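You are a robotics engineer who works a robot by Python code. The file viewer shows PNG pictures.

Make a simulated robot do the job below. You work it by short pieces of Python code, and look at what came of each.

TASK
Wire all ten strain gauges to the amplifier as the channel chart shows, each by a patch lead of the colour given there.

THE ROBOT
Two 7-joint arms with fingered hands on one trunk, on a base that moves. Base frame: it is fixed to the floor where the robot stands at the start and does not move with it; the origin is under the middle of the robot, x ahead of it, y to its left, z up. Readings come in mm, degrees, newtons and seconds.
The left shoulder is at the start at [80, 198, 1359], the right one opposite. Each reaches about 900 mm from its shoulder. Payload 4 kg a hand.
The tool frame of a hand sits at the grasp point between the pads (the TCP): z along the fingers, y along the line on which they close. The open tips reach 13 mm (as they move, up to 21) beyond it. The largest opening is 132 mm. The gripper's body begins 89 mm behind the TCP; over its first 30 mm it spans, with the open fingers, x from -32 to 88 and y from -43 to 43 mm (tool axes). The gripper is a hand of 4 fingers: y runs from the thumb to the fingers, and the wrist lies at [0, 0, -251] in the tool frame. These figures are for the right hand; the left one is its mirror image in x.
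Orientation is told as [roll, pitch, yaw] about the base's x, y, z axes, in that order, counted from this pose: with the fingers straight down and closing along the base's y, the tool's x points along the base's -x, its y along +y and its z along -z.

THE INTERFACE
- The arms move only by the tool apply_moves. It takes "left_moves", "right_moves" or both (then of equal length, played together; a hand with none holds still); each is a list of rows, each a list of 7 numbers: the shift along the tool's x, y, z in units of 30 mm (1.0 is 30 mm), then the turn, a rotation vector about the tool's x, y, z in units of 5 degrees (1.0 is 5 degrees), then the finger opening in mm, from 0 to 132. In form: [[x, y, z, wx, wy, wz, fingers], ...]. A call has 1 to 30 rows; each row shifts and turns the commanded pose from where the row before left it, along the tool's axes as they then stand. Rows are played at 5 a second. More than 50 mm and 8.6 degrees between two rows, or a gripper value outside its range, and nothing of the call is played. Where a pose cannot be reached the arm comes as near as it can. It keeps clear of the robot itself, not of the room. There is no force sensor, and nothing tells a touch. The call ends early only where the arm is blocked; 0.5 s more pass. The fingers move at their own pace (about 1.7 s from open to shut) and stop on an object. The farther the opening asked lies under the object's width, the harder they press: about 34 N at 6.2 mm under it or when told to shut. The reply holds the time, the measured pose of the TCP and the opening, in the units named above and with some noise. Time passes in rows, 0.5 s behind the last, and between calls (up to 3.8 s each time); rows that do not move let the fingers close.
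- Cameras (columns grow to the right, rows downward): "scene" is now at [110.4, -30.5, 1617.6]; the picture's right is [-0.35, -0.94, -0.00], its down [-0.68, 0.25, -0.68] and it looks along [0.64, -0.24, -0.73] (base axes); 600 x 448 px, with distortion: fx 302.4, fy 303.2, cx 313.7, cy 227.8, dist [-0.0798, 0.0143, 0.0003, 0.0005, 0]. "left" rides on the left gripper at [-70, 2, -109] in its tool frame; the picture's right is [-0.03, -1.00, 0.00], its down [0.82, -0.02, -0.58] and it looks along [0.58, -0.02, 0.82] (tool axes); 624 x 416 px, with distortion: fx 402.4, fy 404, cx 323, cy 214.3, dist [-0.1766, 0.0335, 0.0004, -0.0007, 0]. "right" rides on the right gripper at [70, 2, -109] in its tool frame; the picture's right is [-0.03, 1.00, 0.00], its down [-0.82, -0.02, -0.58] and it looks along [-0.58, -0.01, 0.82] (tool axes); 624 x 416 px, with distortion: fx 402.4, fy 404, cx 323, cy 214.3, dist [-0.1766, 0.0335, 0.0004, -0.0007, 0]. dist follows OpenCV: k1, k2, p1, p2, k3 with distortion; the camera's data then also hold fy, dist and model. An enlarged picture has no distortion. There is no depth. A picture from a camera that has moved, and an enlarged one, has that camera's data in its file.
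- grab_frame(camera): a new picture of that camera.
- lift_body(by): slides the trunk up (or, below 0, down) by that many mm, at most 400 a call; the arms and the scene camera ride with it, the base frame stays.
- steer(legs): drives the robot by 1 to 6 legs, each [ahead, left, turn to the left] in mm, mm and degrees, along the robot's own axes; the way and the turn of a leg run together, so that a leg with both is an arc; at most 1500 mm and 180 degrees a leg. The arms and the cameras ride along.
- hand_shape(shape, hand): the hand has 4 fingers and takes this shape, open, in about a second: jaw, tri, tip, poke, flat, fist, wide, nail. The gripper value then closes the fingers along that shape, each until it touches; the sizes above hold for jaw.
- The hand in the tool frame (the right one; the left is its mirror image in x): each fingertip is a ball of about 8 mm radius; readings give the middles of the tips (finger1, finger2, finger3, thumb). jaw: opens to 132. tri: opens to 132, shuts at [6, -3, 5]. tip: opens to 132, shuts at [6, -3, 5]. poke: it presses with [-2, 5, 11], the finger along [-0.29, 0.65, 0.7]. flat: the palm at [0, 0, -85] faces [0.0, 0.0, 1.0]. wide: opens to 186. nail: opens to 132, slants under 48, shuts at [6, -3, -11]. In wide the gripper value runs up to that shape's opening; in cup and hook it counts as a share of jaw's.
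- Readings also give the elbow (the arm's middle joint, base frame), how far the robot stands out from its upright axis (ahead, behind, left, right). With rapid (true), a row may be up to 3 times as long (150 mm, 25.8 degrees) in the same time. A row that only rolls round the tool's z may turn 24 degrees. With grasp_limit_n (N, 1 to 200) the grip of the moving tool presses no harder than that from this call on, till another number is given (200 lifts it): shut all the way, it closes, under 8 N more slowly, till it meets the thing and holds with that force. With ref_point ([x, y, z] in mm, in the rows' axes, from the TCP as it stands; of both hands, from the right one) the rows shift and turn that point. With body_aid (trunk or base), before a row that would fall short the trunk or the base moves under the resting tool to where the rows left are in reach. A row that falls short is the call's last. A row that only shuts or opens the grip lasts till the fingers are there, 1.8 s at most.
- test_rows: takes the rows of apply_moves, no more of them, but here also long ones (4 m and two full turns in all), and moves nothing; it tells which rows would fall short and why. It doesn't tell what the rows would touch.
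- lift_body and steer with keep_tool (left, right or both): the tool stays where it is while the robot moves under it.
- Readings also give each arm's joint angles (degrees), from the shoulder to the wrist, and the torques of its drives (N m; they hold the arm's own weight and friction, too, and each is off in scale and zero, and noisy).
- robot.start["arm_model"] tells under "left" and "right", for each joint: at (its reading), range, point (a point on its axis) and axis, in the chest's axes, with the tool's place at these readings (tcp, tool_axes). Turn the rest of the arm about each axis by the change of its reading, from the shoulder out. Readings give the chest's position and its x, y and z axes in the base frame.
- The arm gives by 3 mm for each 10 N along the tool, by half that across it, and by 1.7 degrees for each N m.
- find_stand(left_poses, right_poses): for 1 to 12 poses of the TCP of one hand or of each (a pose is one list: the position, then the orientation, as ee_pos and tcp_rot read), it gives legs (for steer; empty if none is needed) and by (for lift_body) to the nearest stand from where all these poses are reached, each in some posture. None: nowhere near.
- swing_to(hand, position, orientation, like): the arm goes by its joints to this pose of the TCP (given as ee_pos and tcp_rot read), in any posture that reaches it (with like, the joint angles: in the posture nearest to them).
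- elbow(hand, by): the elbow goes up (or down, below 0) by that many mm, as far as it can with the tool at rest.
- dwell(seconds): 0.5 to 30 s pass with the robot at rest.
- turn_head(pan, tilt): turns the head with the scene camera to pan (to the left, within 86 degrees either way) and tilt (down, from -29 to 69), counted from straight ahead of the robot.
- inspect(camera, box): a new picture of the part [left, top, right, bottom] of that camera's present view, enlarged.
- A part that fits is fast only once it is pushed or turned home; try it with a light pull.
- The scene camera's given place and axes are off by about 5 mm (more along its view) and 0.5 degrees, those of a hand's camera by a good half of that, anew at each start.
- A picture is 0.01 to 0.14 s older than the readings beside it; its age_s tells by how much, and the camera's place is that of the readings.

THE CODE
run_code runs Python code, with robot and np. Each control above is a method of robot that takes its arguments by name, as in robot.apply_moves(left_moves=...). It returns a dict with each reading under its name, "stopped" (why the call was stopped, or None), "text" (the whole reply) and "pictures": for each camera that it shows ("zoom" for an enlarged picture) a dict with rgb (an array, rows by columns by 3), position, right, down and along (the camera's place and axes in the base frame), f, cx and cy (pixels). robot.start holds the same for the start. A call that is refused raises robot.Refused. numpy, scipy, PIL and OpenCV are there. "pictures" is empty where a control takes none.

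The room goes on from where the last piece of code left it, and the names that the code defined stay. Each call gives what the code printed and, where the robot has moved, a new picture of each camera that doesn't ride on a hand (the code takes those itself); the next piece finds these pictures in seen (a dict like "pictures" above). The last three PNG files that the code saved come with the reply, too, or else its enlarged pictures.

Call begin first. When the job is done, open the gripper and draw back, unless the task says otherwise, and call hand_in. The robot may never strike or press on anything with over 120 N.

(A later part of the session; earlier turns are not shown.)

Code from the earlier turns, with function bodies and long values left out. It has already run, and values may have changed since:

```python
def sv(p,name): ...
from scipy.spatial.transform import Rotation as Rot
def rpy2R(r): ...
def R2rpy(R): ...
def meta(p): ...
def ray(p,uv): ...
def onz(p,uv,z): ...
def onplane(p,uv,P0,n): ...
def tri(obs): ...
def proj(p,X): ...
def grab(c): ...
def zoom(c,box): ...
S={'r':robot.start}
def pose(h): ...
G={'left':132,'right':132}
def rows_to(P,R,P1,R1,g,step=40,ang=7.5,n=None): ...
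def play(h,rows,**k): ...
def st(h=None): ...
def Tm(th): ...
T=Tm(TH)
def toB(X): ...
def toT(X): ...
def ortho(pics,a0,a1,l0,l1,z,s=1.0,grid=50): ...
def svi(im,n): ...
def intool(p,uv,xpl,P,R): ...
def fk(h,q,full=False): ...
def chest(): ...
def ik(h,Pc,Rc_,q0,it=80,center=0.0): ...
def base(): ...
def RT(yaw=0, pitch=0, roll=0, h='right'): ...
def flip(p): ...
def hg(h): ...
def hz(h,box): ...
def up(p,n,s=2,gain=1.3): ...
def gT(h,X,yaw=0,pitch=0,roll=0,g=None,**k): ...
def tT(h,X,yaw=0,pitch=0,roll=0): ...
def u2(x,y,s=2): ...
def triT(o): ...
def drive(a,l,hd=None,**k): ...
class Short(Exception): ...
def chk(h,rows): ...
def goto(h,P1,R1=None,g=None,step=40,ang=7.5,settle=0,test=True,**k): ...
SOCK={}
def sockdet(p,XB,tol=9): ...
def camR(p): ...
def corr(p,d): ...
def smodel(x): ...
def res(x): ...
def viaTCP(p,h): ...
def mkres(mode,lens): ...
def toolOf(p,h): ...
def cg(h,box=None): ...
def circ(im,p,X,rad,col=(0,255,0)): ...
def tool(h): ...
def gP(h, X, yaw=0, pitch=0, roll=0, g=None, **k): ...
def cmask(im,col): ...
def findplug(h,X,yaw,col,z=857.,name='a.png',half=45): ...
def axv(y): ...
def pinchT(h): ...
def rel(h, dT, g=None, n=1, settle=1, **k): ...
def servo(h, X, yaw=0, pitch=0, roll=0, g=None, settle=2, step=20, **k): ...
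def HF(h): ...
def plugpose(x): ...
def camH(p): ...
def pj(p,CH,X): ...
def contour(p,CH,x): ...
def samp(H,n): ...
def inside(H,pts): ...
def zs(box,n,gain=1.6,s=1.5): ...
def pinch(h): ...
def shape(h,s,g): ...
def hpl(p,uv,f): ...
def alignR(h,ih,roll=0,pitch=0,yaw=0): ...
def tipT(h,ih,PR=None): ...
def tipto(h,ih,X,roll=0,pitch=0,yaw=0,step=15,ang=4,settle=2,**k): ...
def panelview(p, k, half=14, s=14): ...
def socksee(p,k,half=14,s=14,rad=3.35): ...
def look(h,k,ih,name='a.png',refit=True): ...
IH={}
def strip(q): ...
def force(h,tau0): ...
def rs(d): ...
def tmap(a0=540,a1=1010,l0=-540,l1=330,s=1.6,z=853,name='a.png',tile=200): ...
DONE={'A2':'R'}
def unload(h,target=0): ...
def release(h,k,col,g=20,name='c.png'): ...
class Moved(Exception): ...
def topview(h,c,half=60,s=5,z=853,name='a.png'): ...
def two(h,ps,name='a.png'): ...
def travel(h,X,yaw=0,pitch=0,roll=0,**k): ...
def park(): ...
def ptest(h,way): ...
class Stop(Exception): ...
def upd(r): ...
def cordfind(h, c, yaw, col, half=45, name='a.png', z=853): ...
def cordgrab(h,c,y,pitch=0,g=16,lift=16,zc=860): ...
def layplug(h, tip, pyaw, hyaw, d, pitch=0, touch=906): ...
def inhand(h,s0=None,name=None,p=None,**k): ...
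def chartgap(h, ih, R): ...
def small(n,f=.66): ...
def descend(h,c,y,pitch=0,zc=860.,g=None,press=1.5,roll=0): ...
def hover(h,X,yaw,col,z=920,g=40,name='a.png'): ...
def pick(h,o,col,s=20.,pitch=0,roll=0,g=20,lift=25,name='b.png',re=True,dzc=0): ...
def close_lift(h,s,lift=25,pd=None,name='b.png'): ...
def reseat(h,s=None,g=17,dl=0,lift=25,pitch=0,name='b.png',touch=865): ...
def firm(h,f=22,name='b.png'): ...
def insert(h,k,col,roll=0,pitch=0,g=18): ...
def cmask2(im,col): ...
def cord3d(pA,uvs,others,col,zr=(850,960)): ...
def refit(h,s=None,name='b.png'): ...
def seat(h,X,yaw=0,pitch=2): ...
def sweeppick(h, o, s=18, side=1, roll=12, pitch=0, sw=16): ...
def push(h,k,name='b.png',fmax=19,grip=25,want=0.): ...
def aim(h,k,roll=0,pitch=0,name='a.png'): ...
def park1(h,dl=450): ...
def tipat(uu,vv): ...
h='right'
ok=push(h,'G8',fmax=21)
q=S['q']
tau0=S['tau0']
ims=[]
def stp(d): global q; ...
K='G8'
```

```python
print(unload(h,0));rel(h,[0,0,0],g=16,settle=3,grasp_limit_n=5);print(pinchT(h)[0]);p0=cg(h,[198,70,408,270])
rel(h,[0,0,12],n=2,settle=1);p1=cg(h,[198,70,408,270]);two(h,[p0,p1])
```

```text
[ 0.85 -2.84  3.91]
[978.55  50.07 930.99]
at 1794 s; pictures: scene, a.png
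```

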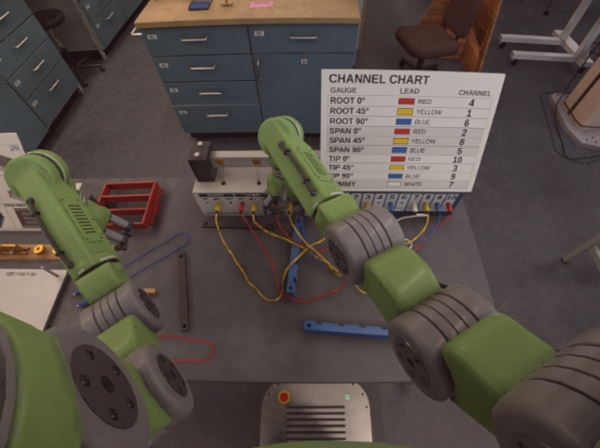

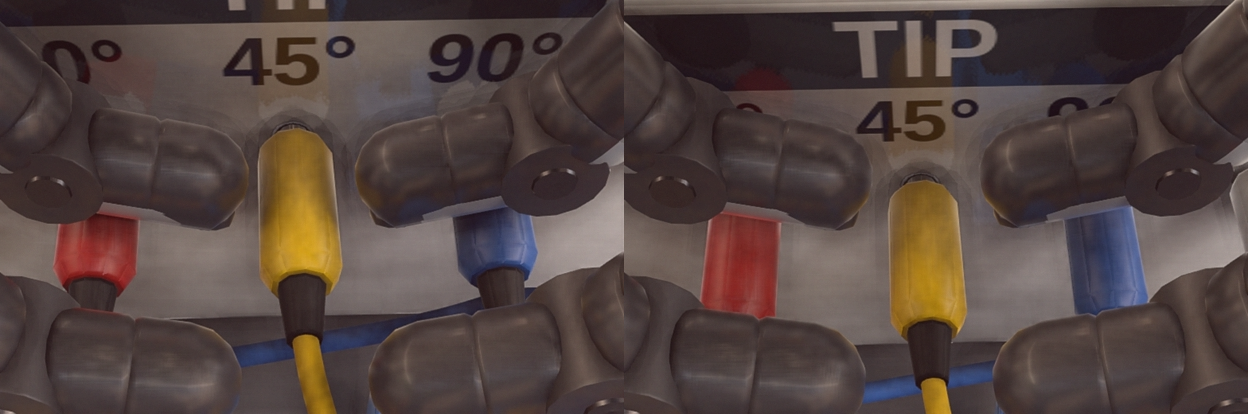

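```python
def regrip_push(h,k,roll=0,dzp=7.,gap=3.5,fmax=24):
    global q,K,ims
    K=k;ims=[];X0=SOCK[k]+[-gap-20,.8,dzp]
    servo(h,X0+[0,0,8],0,0,roll,g=16,step=8)
    rel(h,X0-pinchT(h)[0],n=2,settle=2);print(pinchT(h)[0])
    rel(h,[0,0,0],g=0,settle=4,grasp_limit_n=10);refit(h,name=None);q=IH[h]
    S['tau0']=np.array(rel(h,[0,0,0],settle=1,grasp_limit_n=27)[h+'_joint torques'])
    for i in range(12):
        F,dd=stp([1.5,0,0])
        if F[0]>fmax:break
    svi(np.hstack(ims[::2]+ims[-1:]),'b.png');small('b.png',.7)
regrip_push(h,'G8',dzp=6.5)
```

```text
[972.18  50.62 927.16]
right s 19.4 dy 0.2 dz -7.0 yaw 0.8 pitch -1.4 tip [29.05  0.61 -7.68] score 50
[1.5, 0, 0] [ 4.   1.  -0.1] [ 7.5  1.2 -2.5] [19.5  0.1 -7.   0.4 -1.7]
[1.5, 0, 0] [3.8 1.  0. ] [10.6  1.5 -4.4] [19.3  0.1 -6.8  0.4 -1.7]
[1.5, 0, 0] [ 4.6  1.  -0.1] [15.3  1.8 -5.5] [19.4  0.1 -7.   0.3 -1.2]
[1.5, 0, 0] [9.2 1.8 0.4] [11.9  1.8 -4.2] [19.3  0.1 -6.9  0.3 -1.9]
[1.5, 0, 0] [9.8 1.8 0.5] [13.   0.3 -4.6] [19.3  0.1 -6.9  0.3 -1.9]
[1.5, 0, 0] [9.9 1.8 0.4] [17.5  1.7 -8.2] [19.4  0.1 -6.9  0.3 -1.8]
[1.5, 0, 0] [9.  1.6 0.8] [19.6  1.  -6.1] [19.   0.1 -6.8  0.2 -2.1]
[1.5, 0, 0] [8.9 1.7 0.8] [23.4  0.5 -8. ] [18.5  0.1 -6.9  0.3 -2.1]
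[1.5, 0, 0] [10.6  1.8 -1. ] [24.9  0.5 -8.3] [18.7  0.1 -8.  -0.1 -1.3]
at 1803 s; pictures: scene, b.png
```

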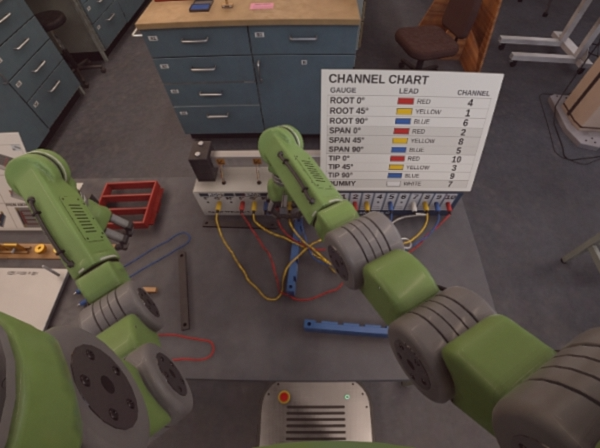

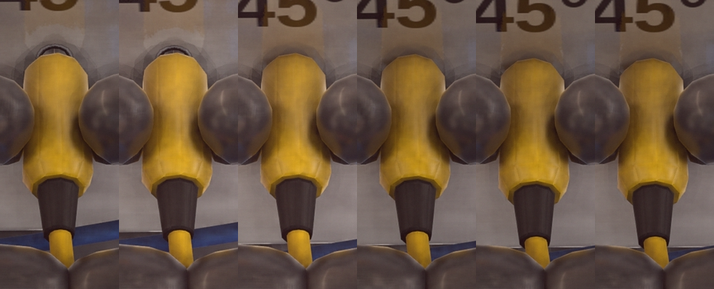

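```python
release(h,'G8','Y',g=16);small('c.png',.8)
park1('right',500);drive(300,330);tmap(520,1010,130,800,1.6);print(len(DONE))
```

```text
pull [-5.81 -1.49 -0.35] moved -0.9
base T [304.81 329.04] -0.3500000000000014
16
at 1818 s; pictures: scene, c.png, a.png
```

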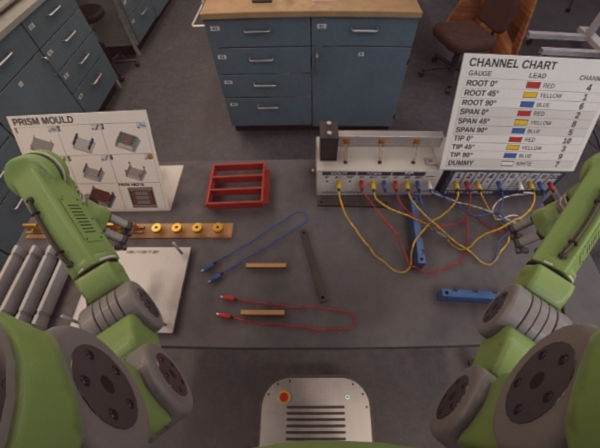

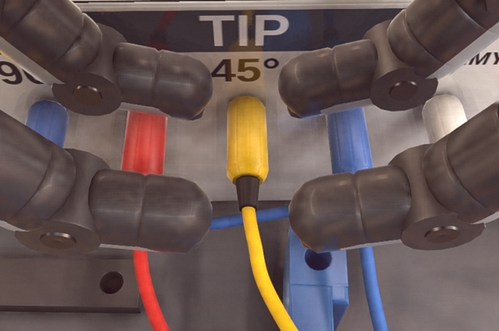

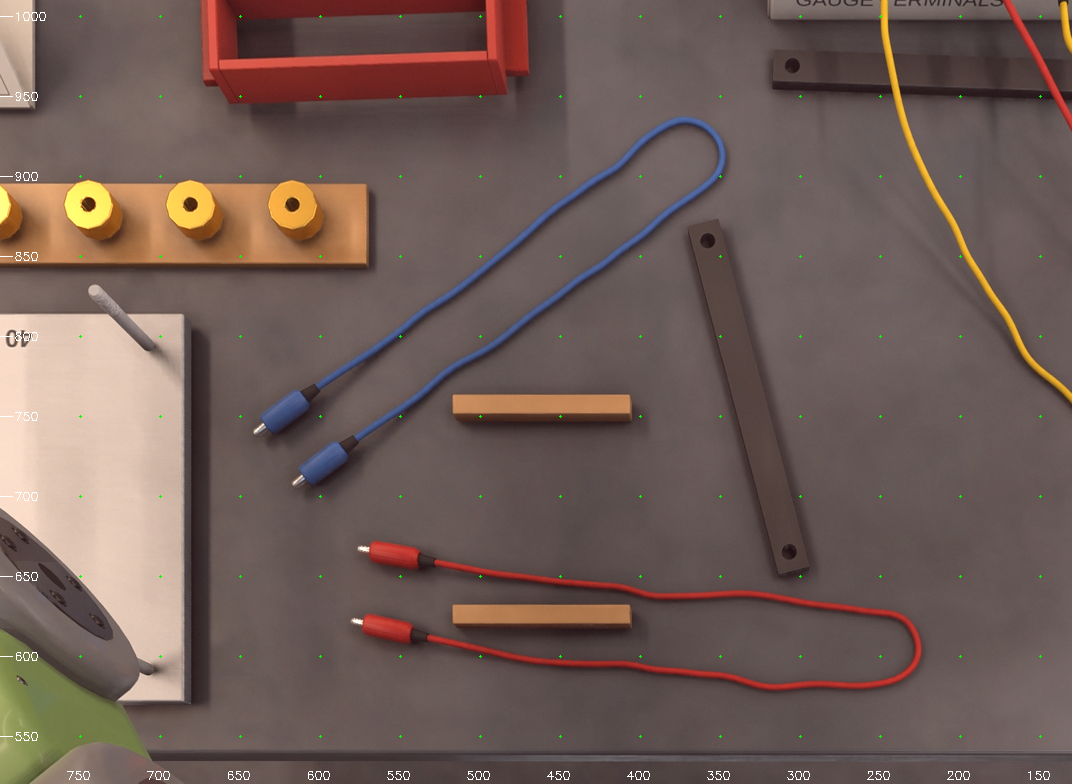

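```python
gP('left',[740,850,1060],0,0);drive(335,470);h='right'
gP(h,[830,200,1020],20,0,g=34);gP(h,[790,450,1020],80,0);gP(h,[735,580,990],120,0)
o=hover(h,[722,597],127,'B',z=925,g=34);st(h)
```

```text
base T [329.39 471.72] -0.05000000000000071
plug [716.71 600.2 ] yaw 126.7 L 31.9 W 12.8
right [893.7, 277.9, 912.2] [0.1, 0.0, 106.1] g 32.5 q [-43.7, 2.5, 34.6, 67.2, 47.7, -131.1, -125.8] elb [610.3, 159.3, 1123.8]
t 1828.5 base [477.3, 321.0, -21.2] chest [484.0, 321.5, 1406.4]
at 1829 s; pictures: scene, a.png
```

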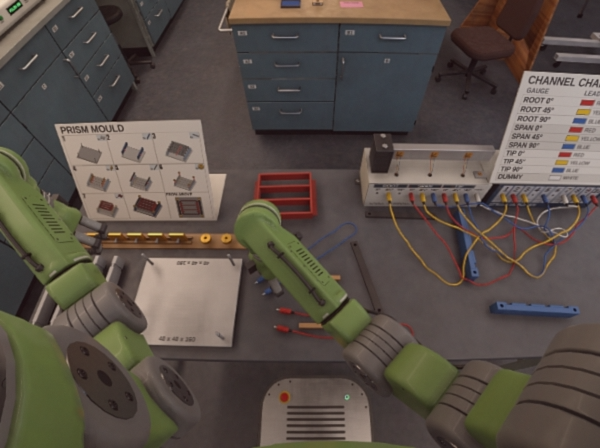

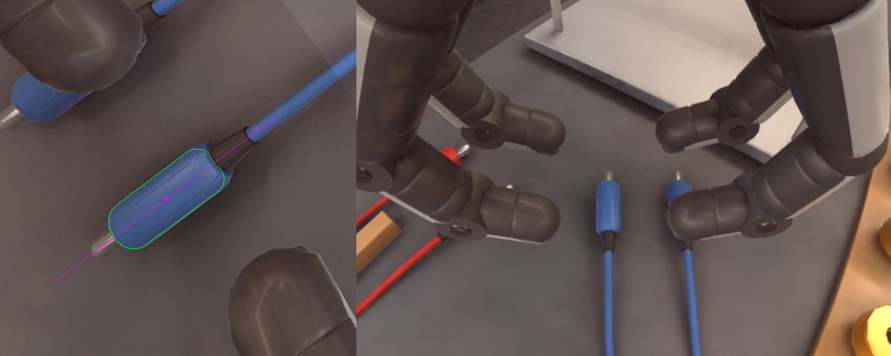

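```python
ih=pick(h,o,'B',s=20,roll=-5,g=19,name=None,dzc=-.7)
rel(h,[0,0,0],g=0,settle=4,grasp_limit_n=10);refit(h)
```

```text
plug [715.57 600.4 ] yaw 126.6 L 32.5 W 12.9
down [717.92 595.45 861.05] aim [718.56 595.44] F [-0.85  0.8  -4.78]
right s 19.0 dy 0.0 dz -9.2 yaw 0.1 pitch 2.4 tip [29.15  0.06 -8.  ] score 47
1836.0 [ 11.8 -10.7  11.9 -10.9 -12.   -9.7 -10.8  -9.2]
right s 17.5 dy 0.5 dz -7.4 yaw -0.2 pitch 1.2 tip [27.48  0.38 -6.86] score 42
at 1838 s; pictures: scene, b.png
```

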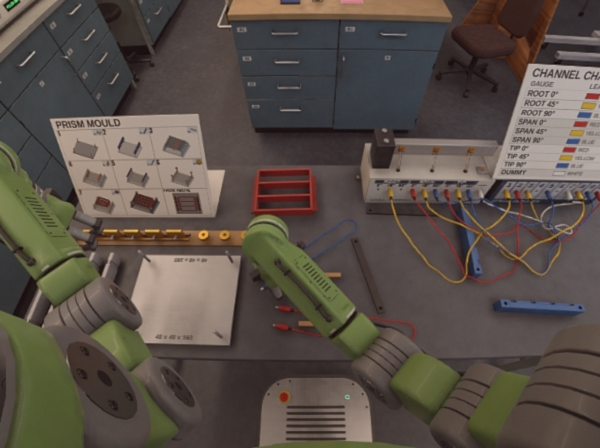

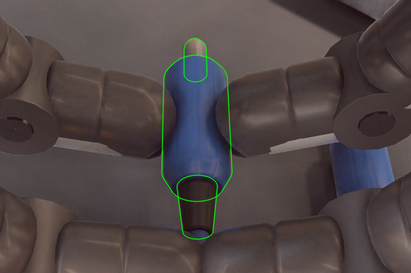

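```python
rel(h,[0,0,0],g=6,settle=2,grasp_limit_n=5)
gP(h,[697,597,885],126,0,step=10)
reseat(h,s=20,name=None)
rel(h,[0,0,0],g=0,settle=4,grasp_limit_n=10);refit(h)
```

```text
right s 20.6 dy 0.2 dz -4.9 yaw 1.4 pitch 2.0 tip [30.55  0.91 -3.9 ] score 49
1845.9 [ 10.1 -10.5  12.6  -9.6 -12.9  -9.8  -9.3 -10.9]
right s 20.9 dy -0.0 dz -5.7 yaw 1.4 pitch 5.0 tip [31.1   0.72 -2.96] score 51
at 1848 s; pictures: scene, b.png
```

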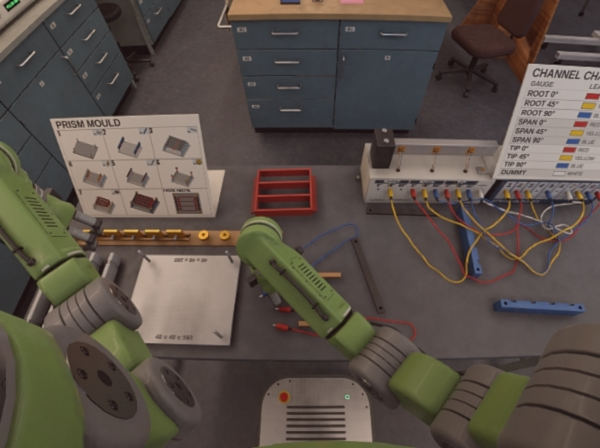

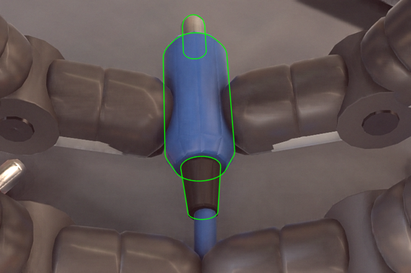

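```python
gP(h,[720,565,980],120,0,step=20);gP(h,[765,450,1075],105,0,step=20);gP(h,[790,300,1080],90,0,step=20,settle=2)
tmap(540,1000,250,760,1.4);pass
```

```text
at 1853 s; pictures: scene, a.png
```

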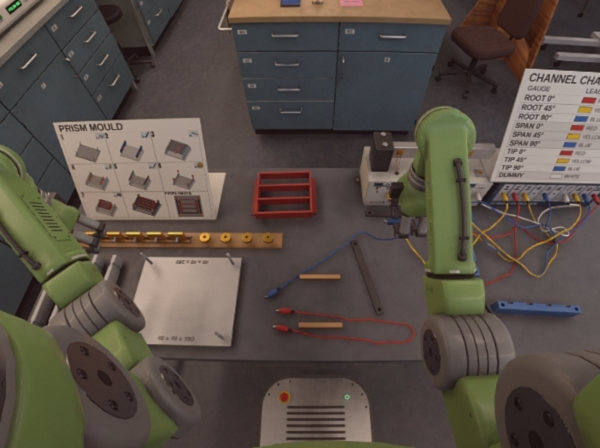

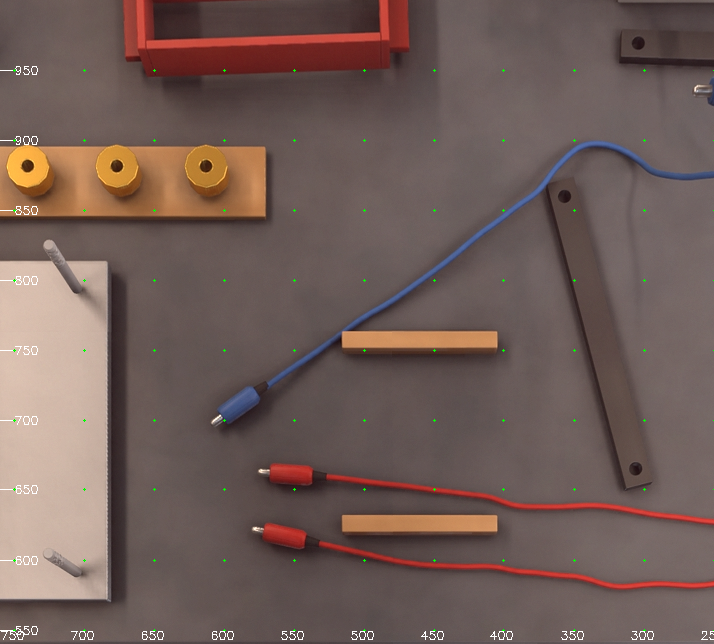

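```python
drive(300,340,keep_tool='right');h='left'
gP(h,[740,780,1050],60,0,g=34)
ptest(h,[([715,600,1000],127,0,0),([712,587,860],127,0,0)])
gP(h,[715,620,1010],115,0)
o=hover(h,[710,590],127,'B',z=925,g=34);st(h)
```

```text
base T [305.08 339.98] -0.15000000000000213
6 every row is in reach
plug [715.62 595.81] yaw 125.9 L 31.8 W 13.0
left [880.5, 276.4, 913.5] [0.0, -0.2, -74.3] g 32.4 q [6.6, -19.4, 40.6, 89.0, 124.3, 142.3, 154.7] elb [588.5, 351.0, 1096.7]
t 1862.8 base [407.3, 207.2, -21.3] chest [408.0, 206.5, 1398.0]
at 1863 s; pictures: scene, a.png
```

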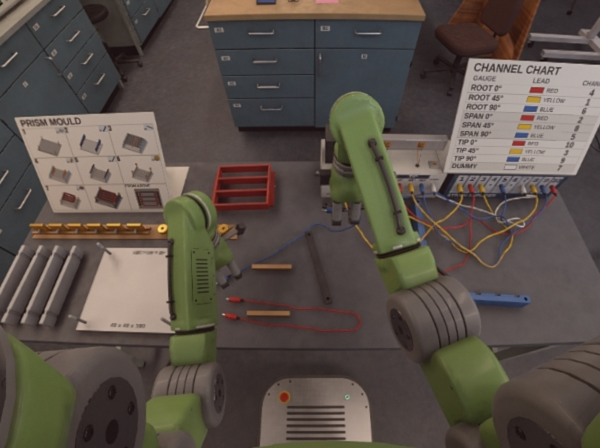

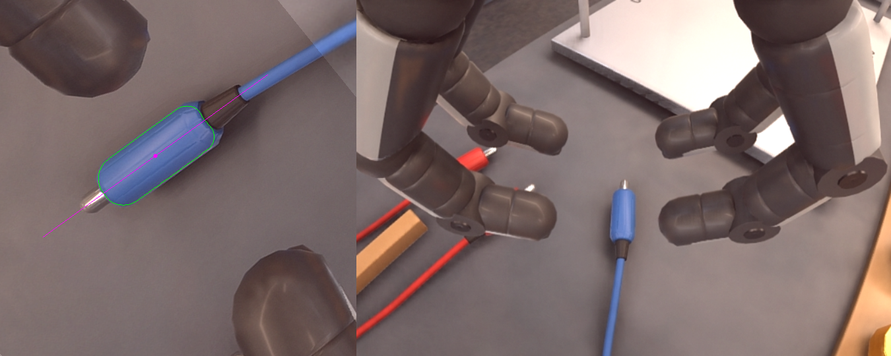

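```python
ih=pick(h,o,'B',s=20,g=20,name=None)
rel(h,[0,0,0],g=0,settle=4,grasp_limit_n=10);refit(h,name=None)
gP(h,[735,590,980],115,0,step=20);gP(h,[770,620,1080],85,0,step=20,settle=1);refit(h);refit('right',name='c.png')
```

```text
plug [715.33 595.64] yaw 119.7 L 32.5 W 12.8
down [718.93 588.18 859.37] aim [718.16 590.66] F [-0.21  0.71  0.13]
left s 20.1 dy -0.7 dz -5.7 yaw 2.6 pitch 0.9 tip [30.02  0.65 -5.19] score 54
1870.2 [ 11.4  -9.9  13.4  -9.7 -12.2  -9.8 -11.3 -10. ]
left s 20.4 dy -0.5 dz -6.2 yaw 2.2 pitch 2.5 tip [30.43  0.62 -4.86] score 56
left s 20.1 dy -0.6 dz -6.1 yaw 2.0 pitch 1.4 tip [30.08  0.47 -5.32] score 70
right s 20.3 dy 0.1 dz -5.5 yaw 1.2 pitch 4.0 tip [30.42  0.7  -3.4 ] score 57
at 1877 s; pictures: scene, b.png, c.png
```

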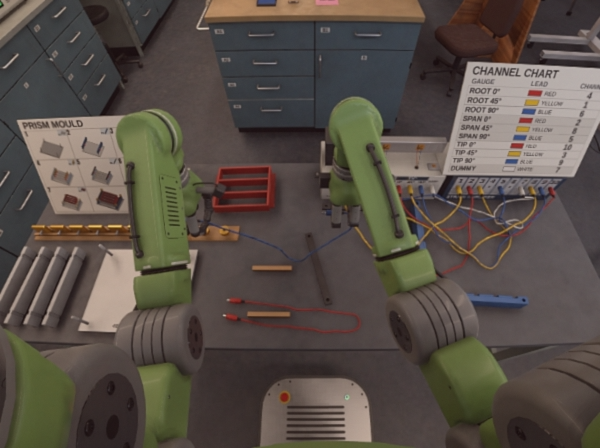

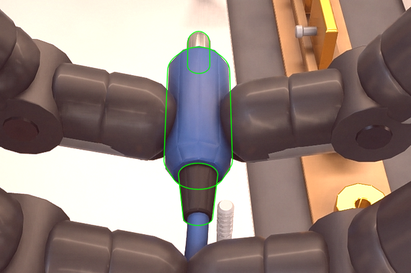

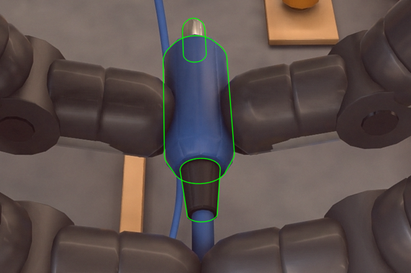

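```python
gP('right',[790,200,1110],45,0,step=25);gP('left',[790,620,1110],40,0,step=25)
gP('right',[795,125,1110],0,0,step=25);gP('left',[795,615,1110],0,0,step=25,settle=2)
drive(300,-20);drive(376,-20);print(pinchT('left')[0],pinchT('right')[0]);st()
p=grab('scene');zs([200,160,480,340],'a.png',s=1.5)
```

```text
Traceback (most recent call last):
  File "code245", line 2, in <module>
    gP('right',[795,125,1110],0,0,step=25);gP('left',[795,615,1110],0,0,step=25,settle=2)
    ~~^^^^^^^^^^^^^^^^^^^^^^^^^^^^^^^^^^^^
  File "code26", line 9, in gP
    R=RT(yaw,pitch,roll,h);return goto(h,toB(X)-R@pinch(h),R,g,**k)
                                  ~~~~^^^^^^^^^^^^^^^^^^^^^^^^^^^^^
  File "code21", line 15, in goto
    if test:chk(h,rows)
            ~~~^^^^^^^^
  File "code21", line 9, in chk
    if 'every row is in reach' not in t: raise Short(t)
                                         ^^^^^^^^^^^^^^
Short: right hand would fall short: row 1 (row 1: joint 3, 6 at its end (1 is at the shoulder); short by 6.0 mm and 4.0 degrees; no clear posture reaches the last pose from here; it does with the base 0.0 mm ahead and 100.0 to the left; it does with the tool turned by [6.0, -14.0, 0.0] degrees about the base axes; with body_aid the robot looks for a place from which the rows are in reach)
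right fingertips at the last pose, as now bent (base frame): [[755.0, -150.0, 1111.0], [790.0, -158.0, 1111.0], [782.0, -180.0, 1112.0], [750.0, -163.0, 1111.0]]
at 1881 s; pictures: scene
```

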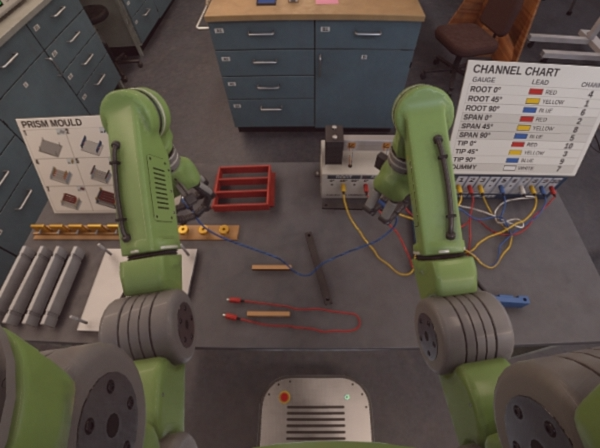

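```python
upd(robot.lift_body(by=45,keep_tool='both'))
gP('right',[800,125,1100],0,0,step=25);gP('left',[800,615,1100],0,0,step=25,settle=2)
drive(300,-20);drive(376,-20);print(pinchT('left')[0],pinchT('right')[0]);st()
zs([200,160,480,340],'a.png',s=1.5)
```

```text
base T [301.64 -24.73] -0.25
base T [374.38 -16.53] 0.04999999999999716
[ 869.08  257.26 1099.8 ] [ 871.47 -232.35 1100.33]
left [886.3, -66.3, 1088.7] [0.2, 0.0, 159.2] g 0.2 q [11.3, -20.1, 95.3, 41.7, 110.4, 159.2, 9.2] elb [598.1, -17.0, 1235.6]
right [713.0, -524.8, 1088.9] [0.2, -0.1, -21.3] g 0.0 q [2.5, -22.2, 96.5, 43.0, 70.9, -160.0, -21.6] elb [444.9, -413.1, 1233.8]
t 1891.2 base [343.2, -150.5, -21.1] chest [345.3, -153.8, 1401.5]
at 1891 s; pictures: scene, a.png
```

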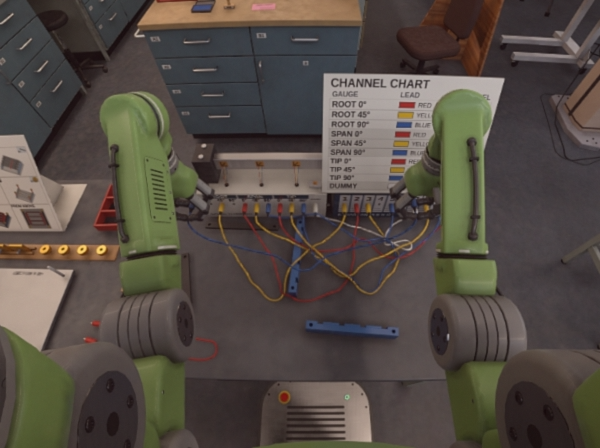

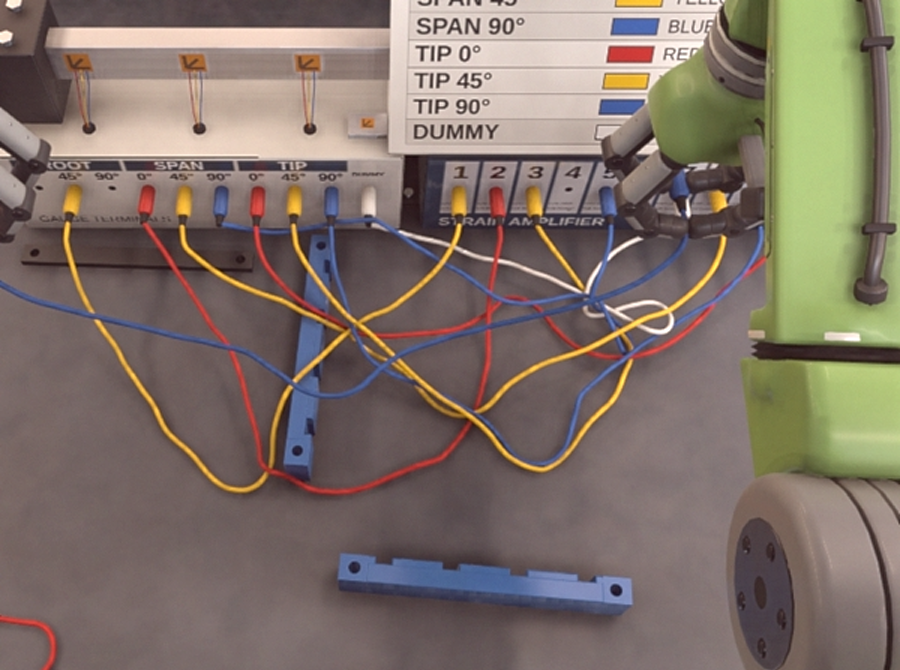

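```python
gP('left',[890,220,1040],0,0,step=25);h='right'
gP(h,[900,-271,1000],0,0,step=25);gP(h,[945,-271,950],0,0,step=20,settle=1);refit(h,name=None);up(cg(h),'c.png',1)
tau0=np.array(S['r'][h+'_joint torques'])
aim(h,'A6',0,0);print(force(h,tau0),pinchT(h)[0])
```

```text
right s 19.7 dy 0.1 dz -5.3 yaw 1.0 pitch 1.8 tip [29.62  0.6  -4.39] score 48
plug pitch 0
right s 19.7 dy 0.1 dz -5.4 yaw 1.0 pitch 1.8 tip [29.7   0.59 -4.46] score 48
right s 19.8 dy 0.0 dz -5.5 yaw 0.9 pitch 1.7 tip [29.78  0.49 -4.63] score 48
A6 seen-nom [ 0.78 -1.11] q 0.98 r 3.34 socket-tip [15.99  2.35 -1.02] axis yaw/pitch [-0.46 -0.12]
right s 19.6 dy -0.1 dz -5.1 yaw 0.6 pitch 1.4 tip [29.51  0.19 -4.41] score 49
A6 seen-nom [ 1.14 -2.  ] q 0.99 r 3.35 socket-tip [ 7.23 -0.34 -1.53] axis yaw/pitch [-0.53 -0.5 ]
[ 7.63 -0.02 -6.61] [ 961.01 -269.32  923.6 ]
at 1901 s; pictures: scene, c.png, a.png
```

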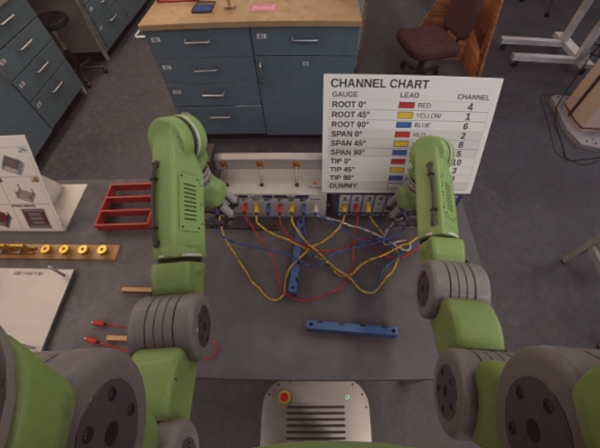

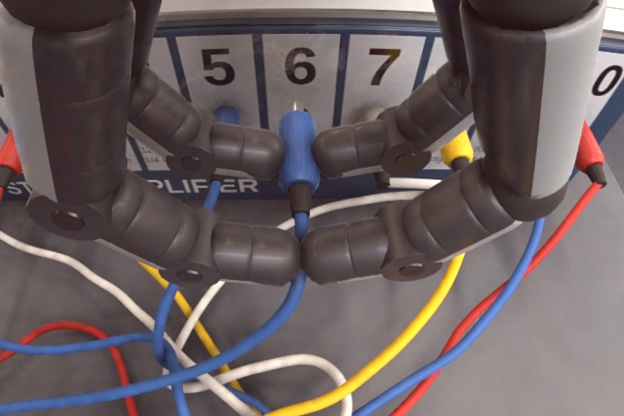

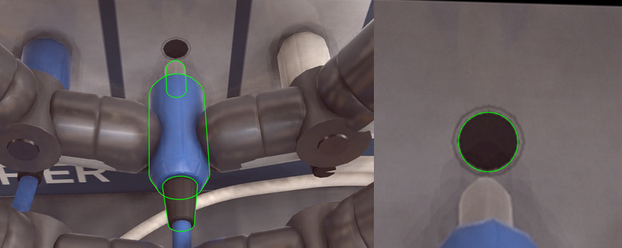

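```python
rel(h,[-12,0,6],n=2,settle=1);refit(h,name=None)
for pt in (0,-2,-3,-4,-5,-6): print(pt,round(chartgap(h,IH[h],alignR(h,IH[h],0,pt)),1),np.round(T.T@alignR(h,IH[h],0,pt)@HF(h)@IH[h]['tip'],1))
up(cg(h),'c.png',1)
```

```text
right s 19.6 dy -0.1 dz -5.3 yaw 1.0 pitch 0.8 tip [29.51  0.45 -4.89] score 53
0 8.1 [29.4 -0.1 -5.3]
-2 4.6 [29.2 -0.1 -6.3]
-3 2.9 [29.1 -0.1 -6.8]
-4 1.1 [29.  -0.1 -7.4]
-5 -0.7 [28.9 -0.1 -7.9]
-6 -2.5 [28.7 -0.1 -8.4]
at 1905 s; pictures: scene, c.png
```

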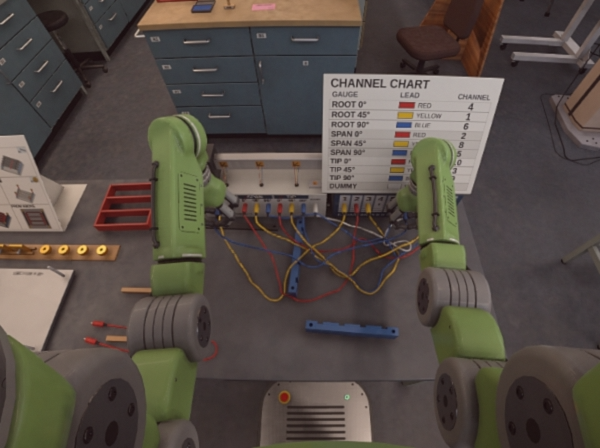

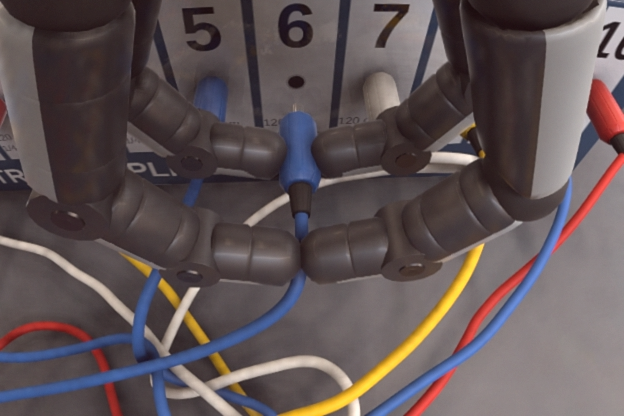

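```python
def start_pin(h,k,pitch=-4,fstop=13):
    global q,K,ims
    K=k;ims=[];ih=IH[h]
    tipto(h,ih,SOCK[k]+[-16,0,5],0,pitch);tipto(h,ih,SOCK[k]+[-7,0,3],0,pitch)
    S['tau0']=np.array(S['r'][h+'_joint torques'])
    ih,X,e=look(h,k,ih,name=None);assert max(abs(e[1:]))<7.5,e
    rel(h,[e[0]-4.5,e[1],e[2]],n=2,settle=2)
    ih,X,e=look(h,k,ih,name='a.png');small('a.png',.6)
    if max(abs(e[1:]))>.5: rel(h,[0,e[1],e[2]],settle=1)
    IH[h]=q=ih;print('F',force(h,S['tau0']),pinchT(h)[0])
    S['tau0']=np.array(rel(h,[0,0,0],settle=0,grasp_limit_n=25)[h+'_joint torques'])
    for i in range(10):
        F,dd=stp([2,0,0])
        if F[0]>fstop or dd[0]>8:break
    svi(np.hstack(ims[::2]+ims[-1:]),'b.png');small('b.png',.7)
start_pin(h,'A6')
```

```text
right s 19.8 dy -0.1 dz -5.5 yaw 0.8 pitch 0.5 tip [29.6   0.29 -5.26] score 51
A6 seen-nom [0.23 0.3 ] q 0.99 r 3.32 socket-tip [ 5.68  1.46 -3.05] axis yaw/pitch [-0.21 -4.22]
right s 19.5 dy -0.1 dz -5.2 yaw 0.7 pitch 0.2 tip [29.3   0.2  -5.06] score 53
A6 seen-nom [0.77 0.28] q 1.00 r 3.32 socket-tip [4.23 0.27 0.25] axis yaw/pitch [-0.28 -4.52]
F [-1.32  0.23  1.21] [ 963.28 -270.39  927.48]
[2, 0, 0] [-3.   0.9  0.6] [ 0.9 -0.4 -1.3] [20.1 -0.2 -5.3  0.7  0.4]
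[2, 0, 0] [-0.5  0.4  2.2] [ 0.2 -0.  -0.6] [19.9 -0.1 -5.   1.   0.4]
[2, 0, 0] [0.2 0.7 0.1] [ 1.7 -0.1 -2.8] [19.9 -0.1 -5.   1.1  0.1]
[2, 0, 0] [2.4 0.2 0.9] [ 3.7  0.1 -2. ] [19.7 -0.1 -4.7  1.1 -0.3]
[2, 0, 0] [3.8 1.7 0.4] [ 6.6  0.8 -2.5] [19.9  0.3 -4.7  2.8 -0.6]
[2, 0, 0] [ 4.7  1.6 -0.3] [ 9.7 -0.2 -4.7] [20.1  0.3 -5.3  2.2 -0.6]
[2, 0, 0] [ 4.1  3.1 -0.3] [15.1 -0.5 -6. ] [19.6  0.4 -5.   2.2 -1. ]
at 1914 s; pictures: scene, a.png, b.png
```

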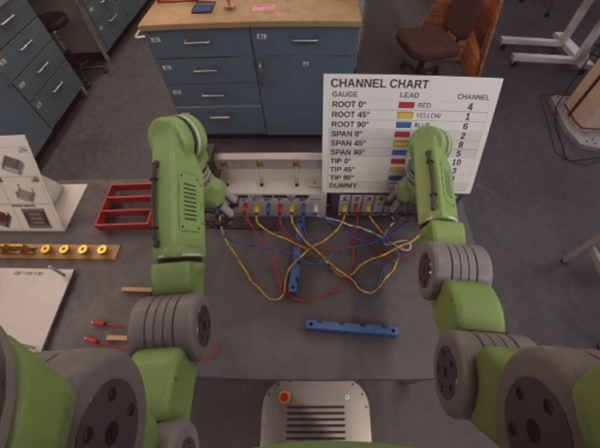

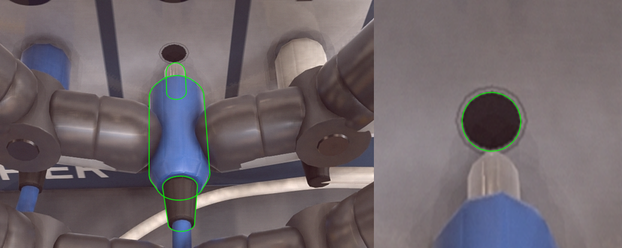

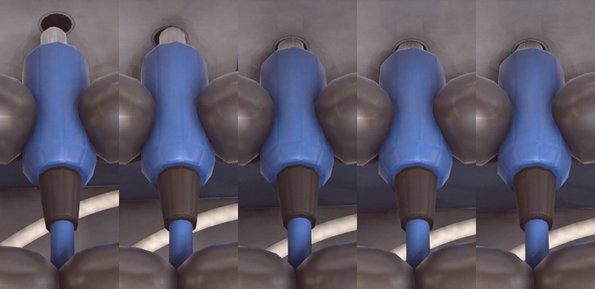

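```python
def level(h,q,deg):
    # pitch the hand up about the pin's tip
    P,R=pose(h);tip=P+R@(pinch(h)+HF(h)@q['tip']);Q=Rot.from_rotvec(toB([0,-1.,0])*np.radians(deg)).as_matrix()
    return play(h,rows_to(P,R,tip+Q@(P-tip),Q@R,G[h],10,1.5)+[[0,0,0,0,0,0,G[h]]])
ims=[];rel(h,[-2,0,0],settle=0);level(h,q,4.5);F,dd=stp([0,0,0]);print(pinchT(h)[0],np.degrees(np.arcsin(toT(q['p']['tool'][1]@HF(h)@q['ax']))))
for i in range(9):
    F,dd=stp([1.5,0,.8 if F[2]<-8 else 0])
    if F[0]>25:break
svi(np.hstack(ims[::2]+ims[-1:]),'b.png');small('b.png',.7)
```

```text
[0, 0, 0] [ 5.3  1.5 -0. ] [10.8 -0.2 -6.3] [20.4  0.3 -5.4  1.8 -2.7]
[ 971.7  -270.54  927.1 ] [86.55  1.16 -3.25]
[1.5, 0, 0] [ 5.3  1.5 -0. ] [14.6 -0.2 -6.8] [20.3  0.3 -5.4  1.8 -2.6]
[1.5, 0, 0] [ 5.7  0.5 -1.7] [17.  -0.1 -8. ] [19.7  0.3 -5.1  1.6 -3.7]
[1.5, 0, 0.8] [ 6.3 -0.5 -2.6] [19.2 -0.3 -7.9] [20.1 -0.1 -5.8  0.3 -4.1]
[1.5, 0, 0] [ 5.8  0.8 -1.9] [22.8 -0.7 -9.8] [19.4 -0.  -5.4  0.3 -4.7]
[1.5, 0, 0.8] [ 6.5  0.7 -1.4] [24.3 -1.4 -7.9] [19.4  0.1 -5.7  0.9 -6. ]
[1.5, 0, 0] [ 6.7  0.6 -1.4] [26.6 -1.2 -9. ] [19.3  0.1 -5.8  0.9 -6.1]
at 1919 s; pictures: scene, b.png
```

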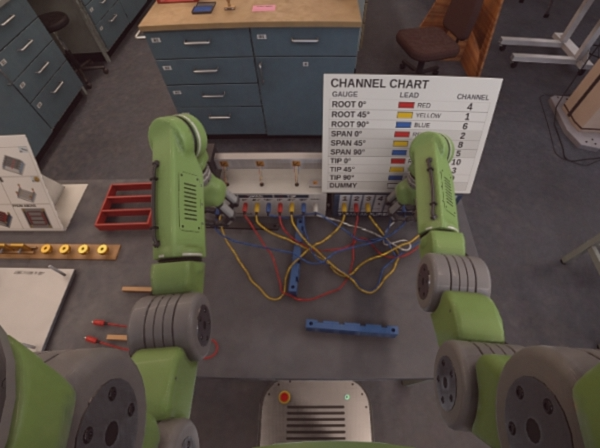

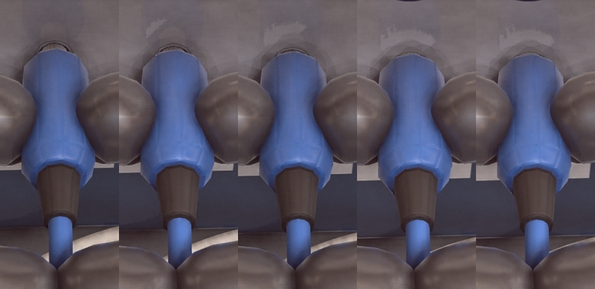

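```python
print(unload(h,1));rel(h,[0,0,0],g=16,settle=3,grasp_limit_n=5);print(pinchT(h)[0]);p0=cg(h,[198,70,408,270])
rel(h,[-2,0,9],n=2,settle=1);p1=cg(h,[198,70,408,270]);two(h,[p0,p1]);small('a.png',.8)
```

```text
[-0.58  0.09 -0.1 ]
[ 971.98 -271.96  928.14]
at 1923 s; pictures: scene, a.png
```

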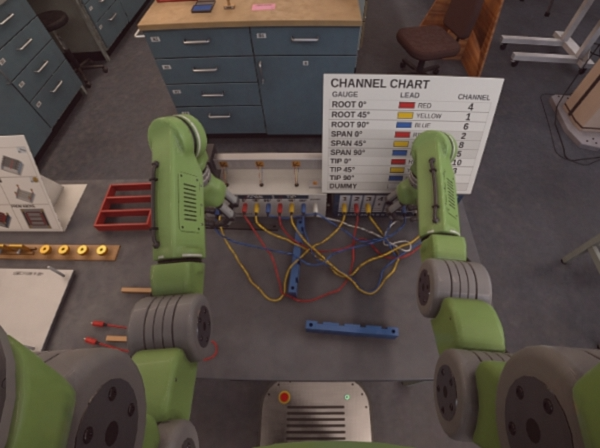

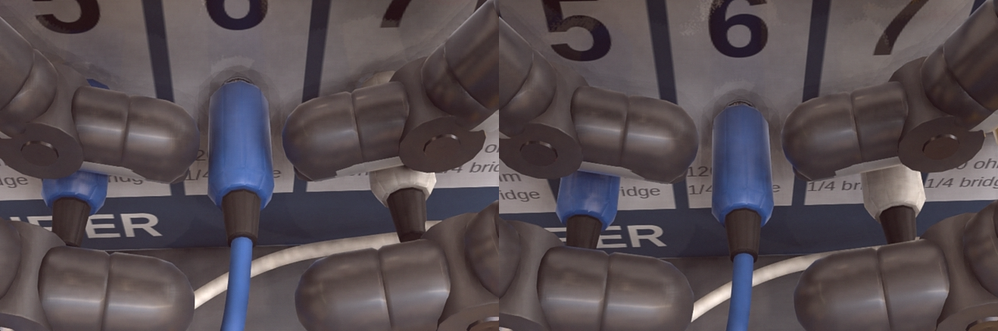

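```python
regrip_push(h,'A6',dzp=6.5,gap=4)
```

```text
[ 970.81 -271.89  926.71]
right s 19.2 dy 1.2 dz -7.1 yaw 2.5 pitch 2.9 tip [29.27  2.49 -5.56] score 37
[1.5, 0, 0] [3.2 1.6 0.6] [ 3.4 -0.3 -1. ] [19.3  1.2 -6.1  1.9 -0.7]
[1.5, 0, 0] [4.1 1.5 1.5] [ 8.7 -0.8 -0.5] [19.4  1.2 -6.2  1.9 -0.7]
[1.5, 0, 0] [4.1 2.2 3.3] [13.9 -0.9 -3.1] [18.6  1.3 -6.1  2.8  2.8]
[1.5, 0, 0] [7.  2.3 1.3] [12.4 -0.5 -4.1] [19.5  1.3 -6.5  2.1 -1.3]
[1.5, 0, 0] [9.1 2.1 0. ] [10.9 -0.2 -1.7] [19.8  1.2 -6.8  2.  -2.1]
[1.5, 0, 0] [ 9.8  2.  -0. ] [15.1 -0.9 -5.1] [20.   1.2 -7.3  1.9 -1.3]
[1.5, 0, 0] [10.   1.8 -0.3] [18.7  0.3 -6.2] [20.1  1.  -7.4  1.5 -1.2]
[1.5, 0, 0] [8.1 1.7 0.1] [21.5 -0.5 -6.1] [19.4  1.2 -6.5  1.7 -2.1]
[1.5, 0, 0] [8.3 0.3 0.6] [24.8 -1.3 -7.4] [17.6  1.  -6.1  0.6 -3.1]
at 1932 s; pictures: scene, b.png
```

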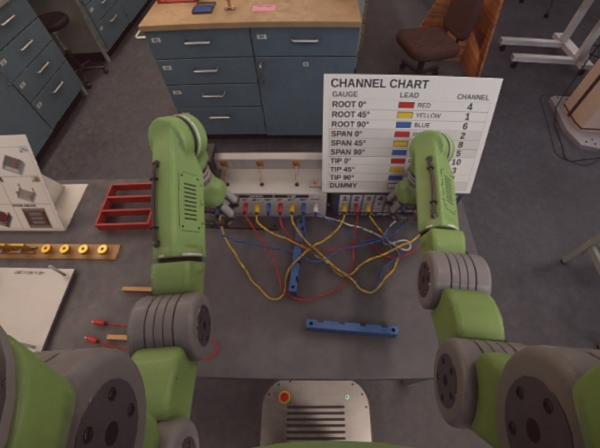

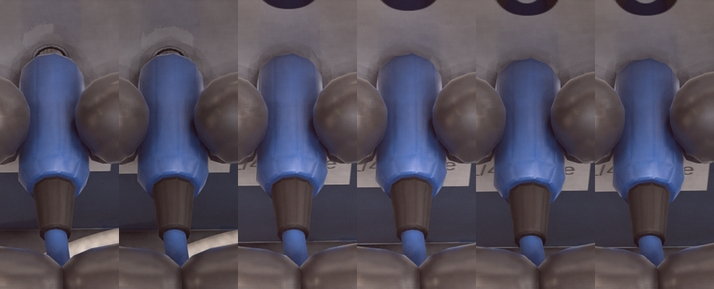

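```python
release(h,'A6','B',g=16);small('c.png',.7);park1('right',540)
h='left';gP(h,[915,220,990],0,0,step=25);gP(h,[940,220,950],0,0,step=20,settle=1);refit(h,name=None)
assert IH[h]['x'][2]>-8.5 and IH[h]['x'][0]>14
start_pin(h,'G3',pitch=-2.5,fstop=16)
```

```text
pull [-6.02 -0.18  4.41] moved -0.0
left s 20.6 dy -0.8 dz -7.1 yaw 1.3 pitch -2.8 tip [30.03 -0.13 -8.64] score 42
left s 19.8 dy -0.8 dz -6.8 yaw 1.2 pitch -2.2 tip [29.3  -0.16 -7.96] score 44
G3 seen-nom [0.62 0.77] q 0.99 r 3.32 socket-tip [ 7.05  0.93 -3.36] axis yaw/pitch [-0.08 -1.81]
left s 20.0 dy -0.7 dz -7.1 yaw 1.6 pitch -1.9 tip [29.52  0.16 -8.04] score 44
G3 seen-nom [1.4  0.75] q 0.99 r 3.31 socket-tip [3.98 0.31 0.71] axis yaw/pitch [ 0.25 -1.3 ]
F [ 0.2   0.46 -0.28] [963.44 221.93 927.4 ]
[2, 0, 0] [-3.4  0.9  1.4] [ 3.4 -0.4 -3.1] [19.7 -0.8 -6.4  1.4 -2.1]
[2, 0, 0] [-0.1 -0.3  3. ] [ 2.5 -0.2 -3.5] [19.5 -0.8 -6.2  1.3 -2. ]
[2, 0, 0] [ 0.8 -0.2  1.9] [ 2.2 -0.1 -3.6] [19.3 -0.8 -6.   1.3 -2.4]
[2, 0, 0] [ 1.7 -0.   2.1] [ 4.  -0.1 -3.2] [19.9 -0.8 -6.1  1.2 -3.5]
[2, 0, 0] [2.  0.  2.3] [ 8.7 -0.4 -3.3] [20.  -0.8 -6.7  1.3 -1.9]
[2, 0, 0] [3.3 0.  1.2] [14.8 -0.2 -4.9] [19.9 -0.9 -7.1  1.6 -2. ]
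[2, 0, 0] [6.8 0.1 3.2] [ 8.4 -0.3 -4.1] [20.2 -0.8 -6.5  0.1  0.7]
[2, 0, 0] [ 6.9 -0.3  3.4] [12.5 -0.2 -3. ] [19.4 -0.7 -5.5  0.5  0.7]
[2, 0, 0] [ 8.6 -0.4  0.3] [18.  -0.4 -5.4] [20.  -0.8 -6.9  0.2 -3.5]
at 1954 s; pictures: scene, c.png, a.png, b.png
```

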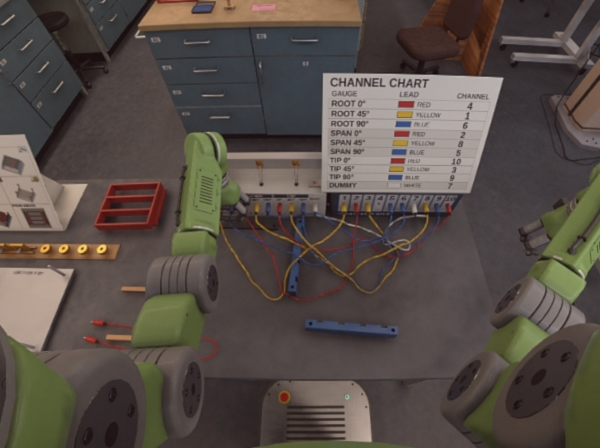

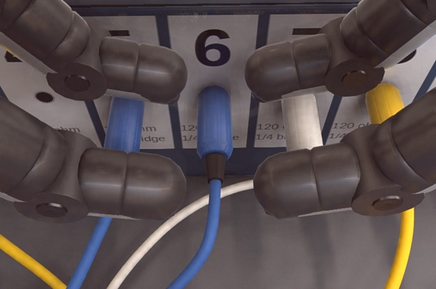

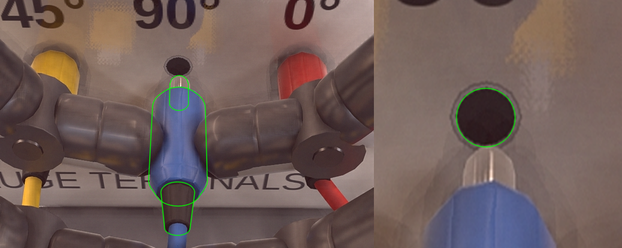

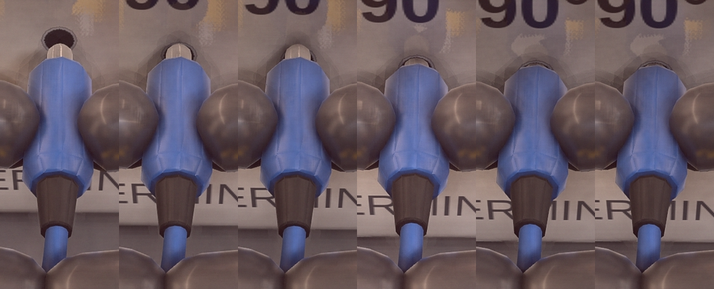

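```python
print(unload(h,1));rel(h,[0,0,0],g=16,settle=3,grasp_limit_n=5);print(pinchT(h)[0])
rel(h,[-2,0,8],n=2,settle=1);up(cg(h,[198,70,408,270]),'a.png',.7,1.5)
```

```text
[ 0.52 -0.05 -1.35]
[973.75 222.53 928.9 ]
at 1956 s; pictures: scene, a.png
```

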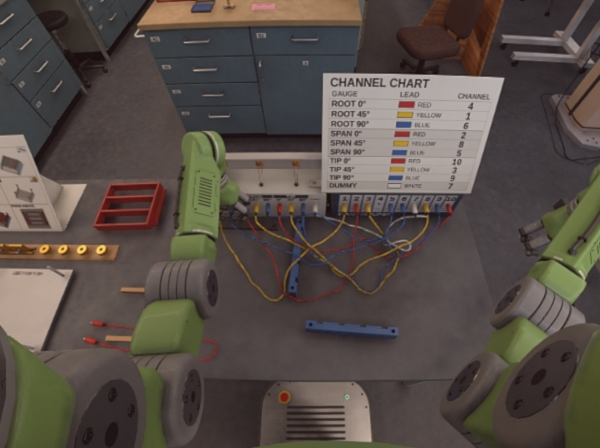

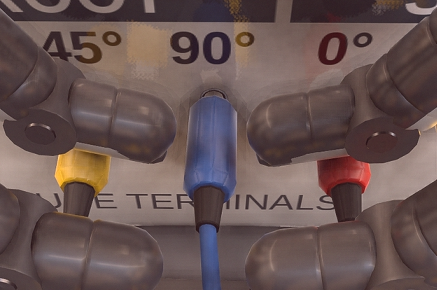

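```python
regrip_push(h,'G3',dzp=6.5,gap=4)
```

```text
[972.39 221.82 927.46]
left s 17.6 dy -0.5 dz -7.0 yaw 0.9 pitch -1.5 tip [27.25 -0.1  -7.68] score 46
[1.5, 0, 0] [3.  1.5 0.1] [ 3.6  0.4 -0.4] [17.7 -0.5 -7.   0.7 -2. ]
[1.5, 0, 0] [ 4.  -0.2  0.5] [ 9.8  1.2 -2. ] [18.2 -0.8 -7.6  0.3 -1.2]
[1.5, 0, 0] [ 6.4  0.8 -0.8] [11.5  0.9 -2.3] [19.5 -0.6 -9.2  0.4 -0. ]
[1.5, 0, 0] [5.5 0.8 0.1] [13.6 -0.  -3. ] [18.3 -0.6 -7.9  0.5 -0.8]
[1.5, 0, 0] [8.  1.3 0. ] [11.5 -0.1 -3. ] [18.4 -0.6 -8.3  0.5 -1.2]
[1.5, 0, 0] [9.4 0.1 0.2] [12.1 -0.2 -3. ] [18.2 -0.5 -7.7  0.9 -1.9]
[1.5, 0, 0] [10.   0.1  3.3] [14.9 -0.3 -4.7] [17.9 -0.5 -7.2  0.8  3.4]
[1.5, 0, 0] [9.6 0.8 4.1] [18.3 -0.6 -5.6] [17.5 -0.2 -6.4  1.7  3.4]
[1.5, 0, 0] [9.7 1.8 3.2] [20.2  0.8 -6. ] [17.1 -0.1 -6.8  1.8  2.4]
[1.5, 0, 0] [9.7 1.5 3.6] [22.8  0.1 -5.6] [16.9 -0.1 -6.6  1.5  2.9]
[1.5, 0, 0] [9.4 1.9 3.6] [25.3  0.8 -5.9] [16.8 -0.  -6.4  1.8  2.3]
at 1968 s; pictures: scene, b.png
```

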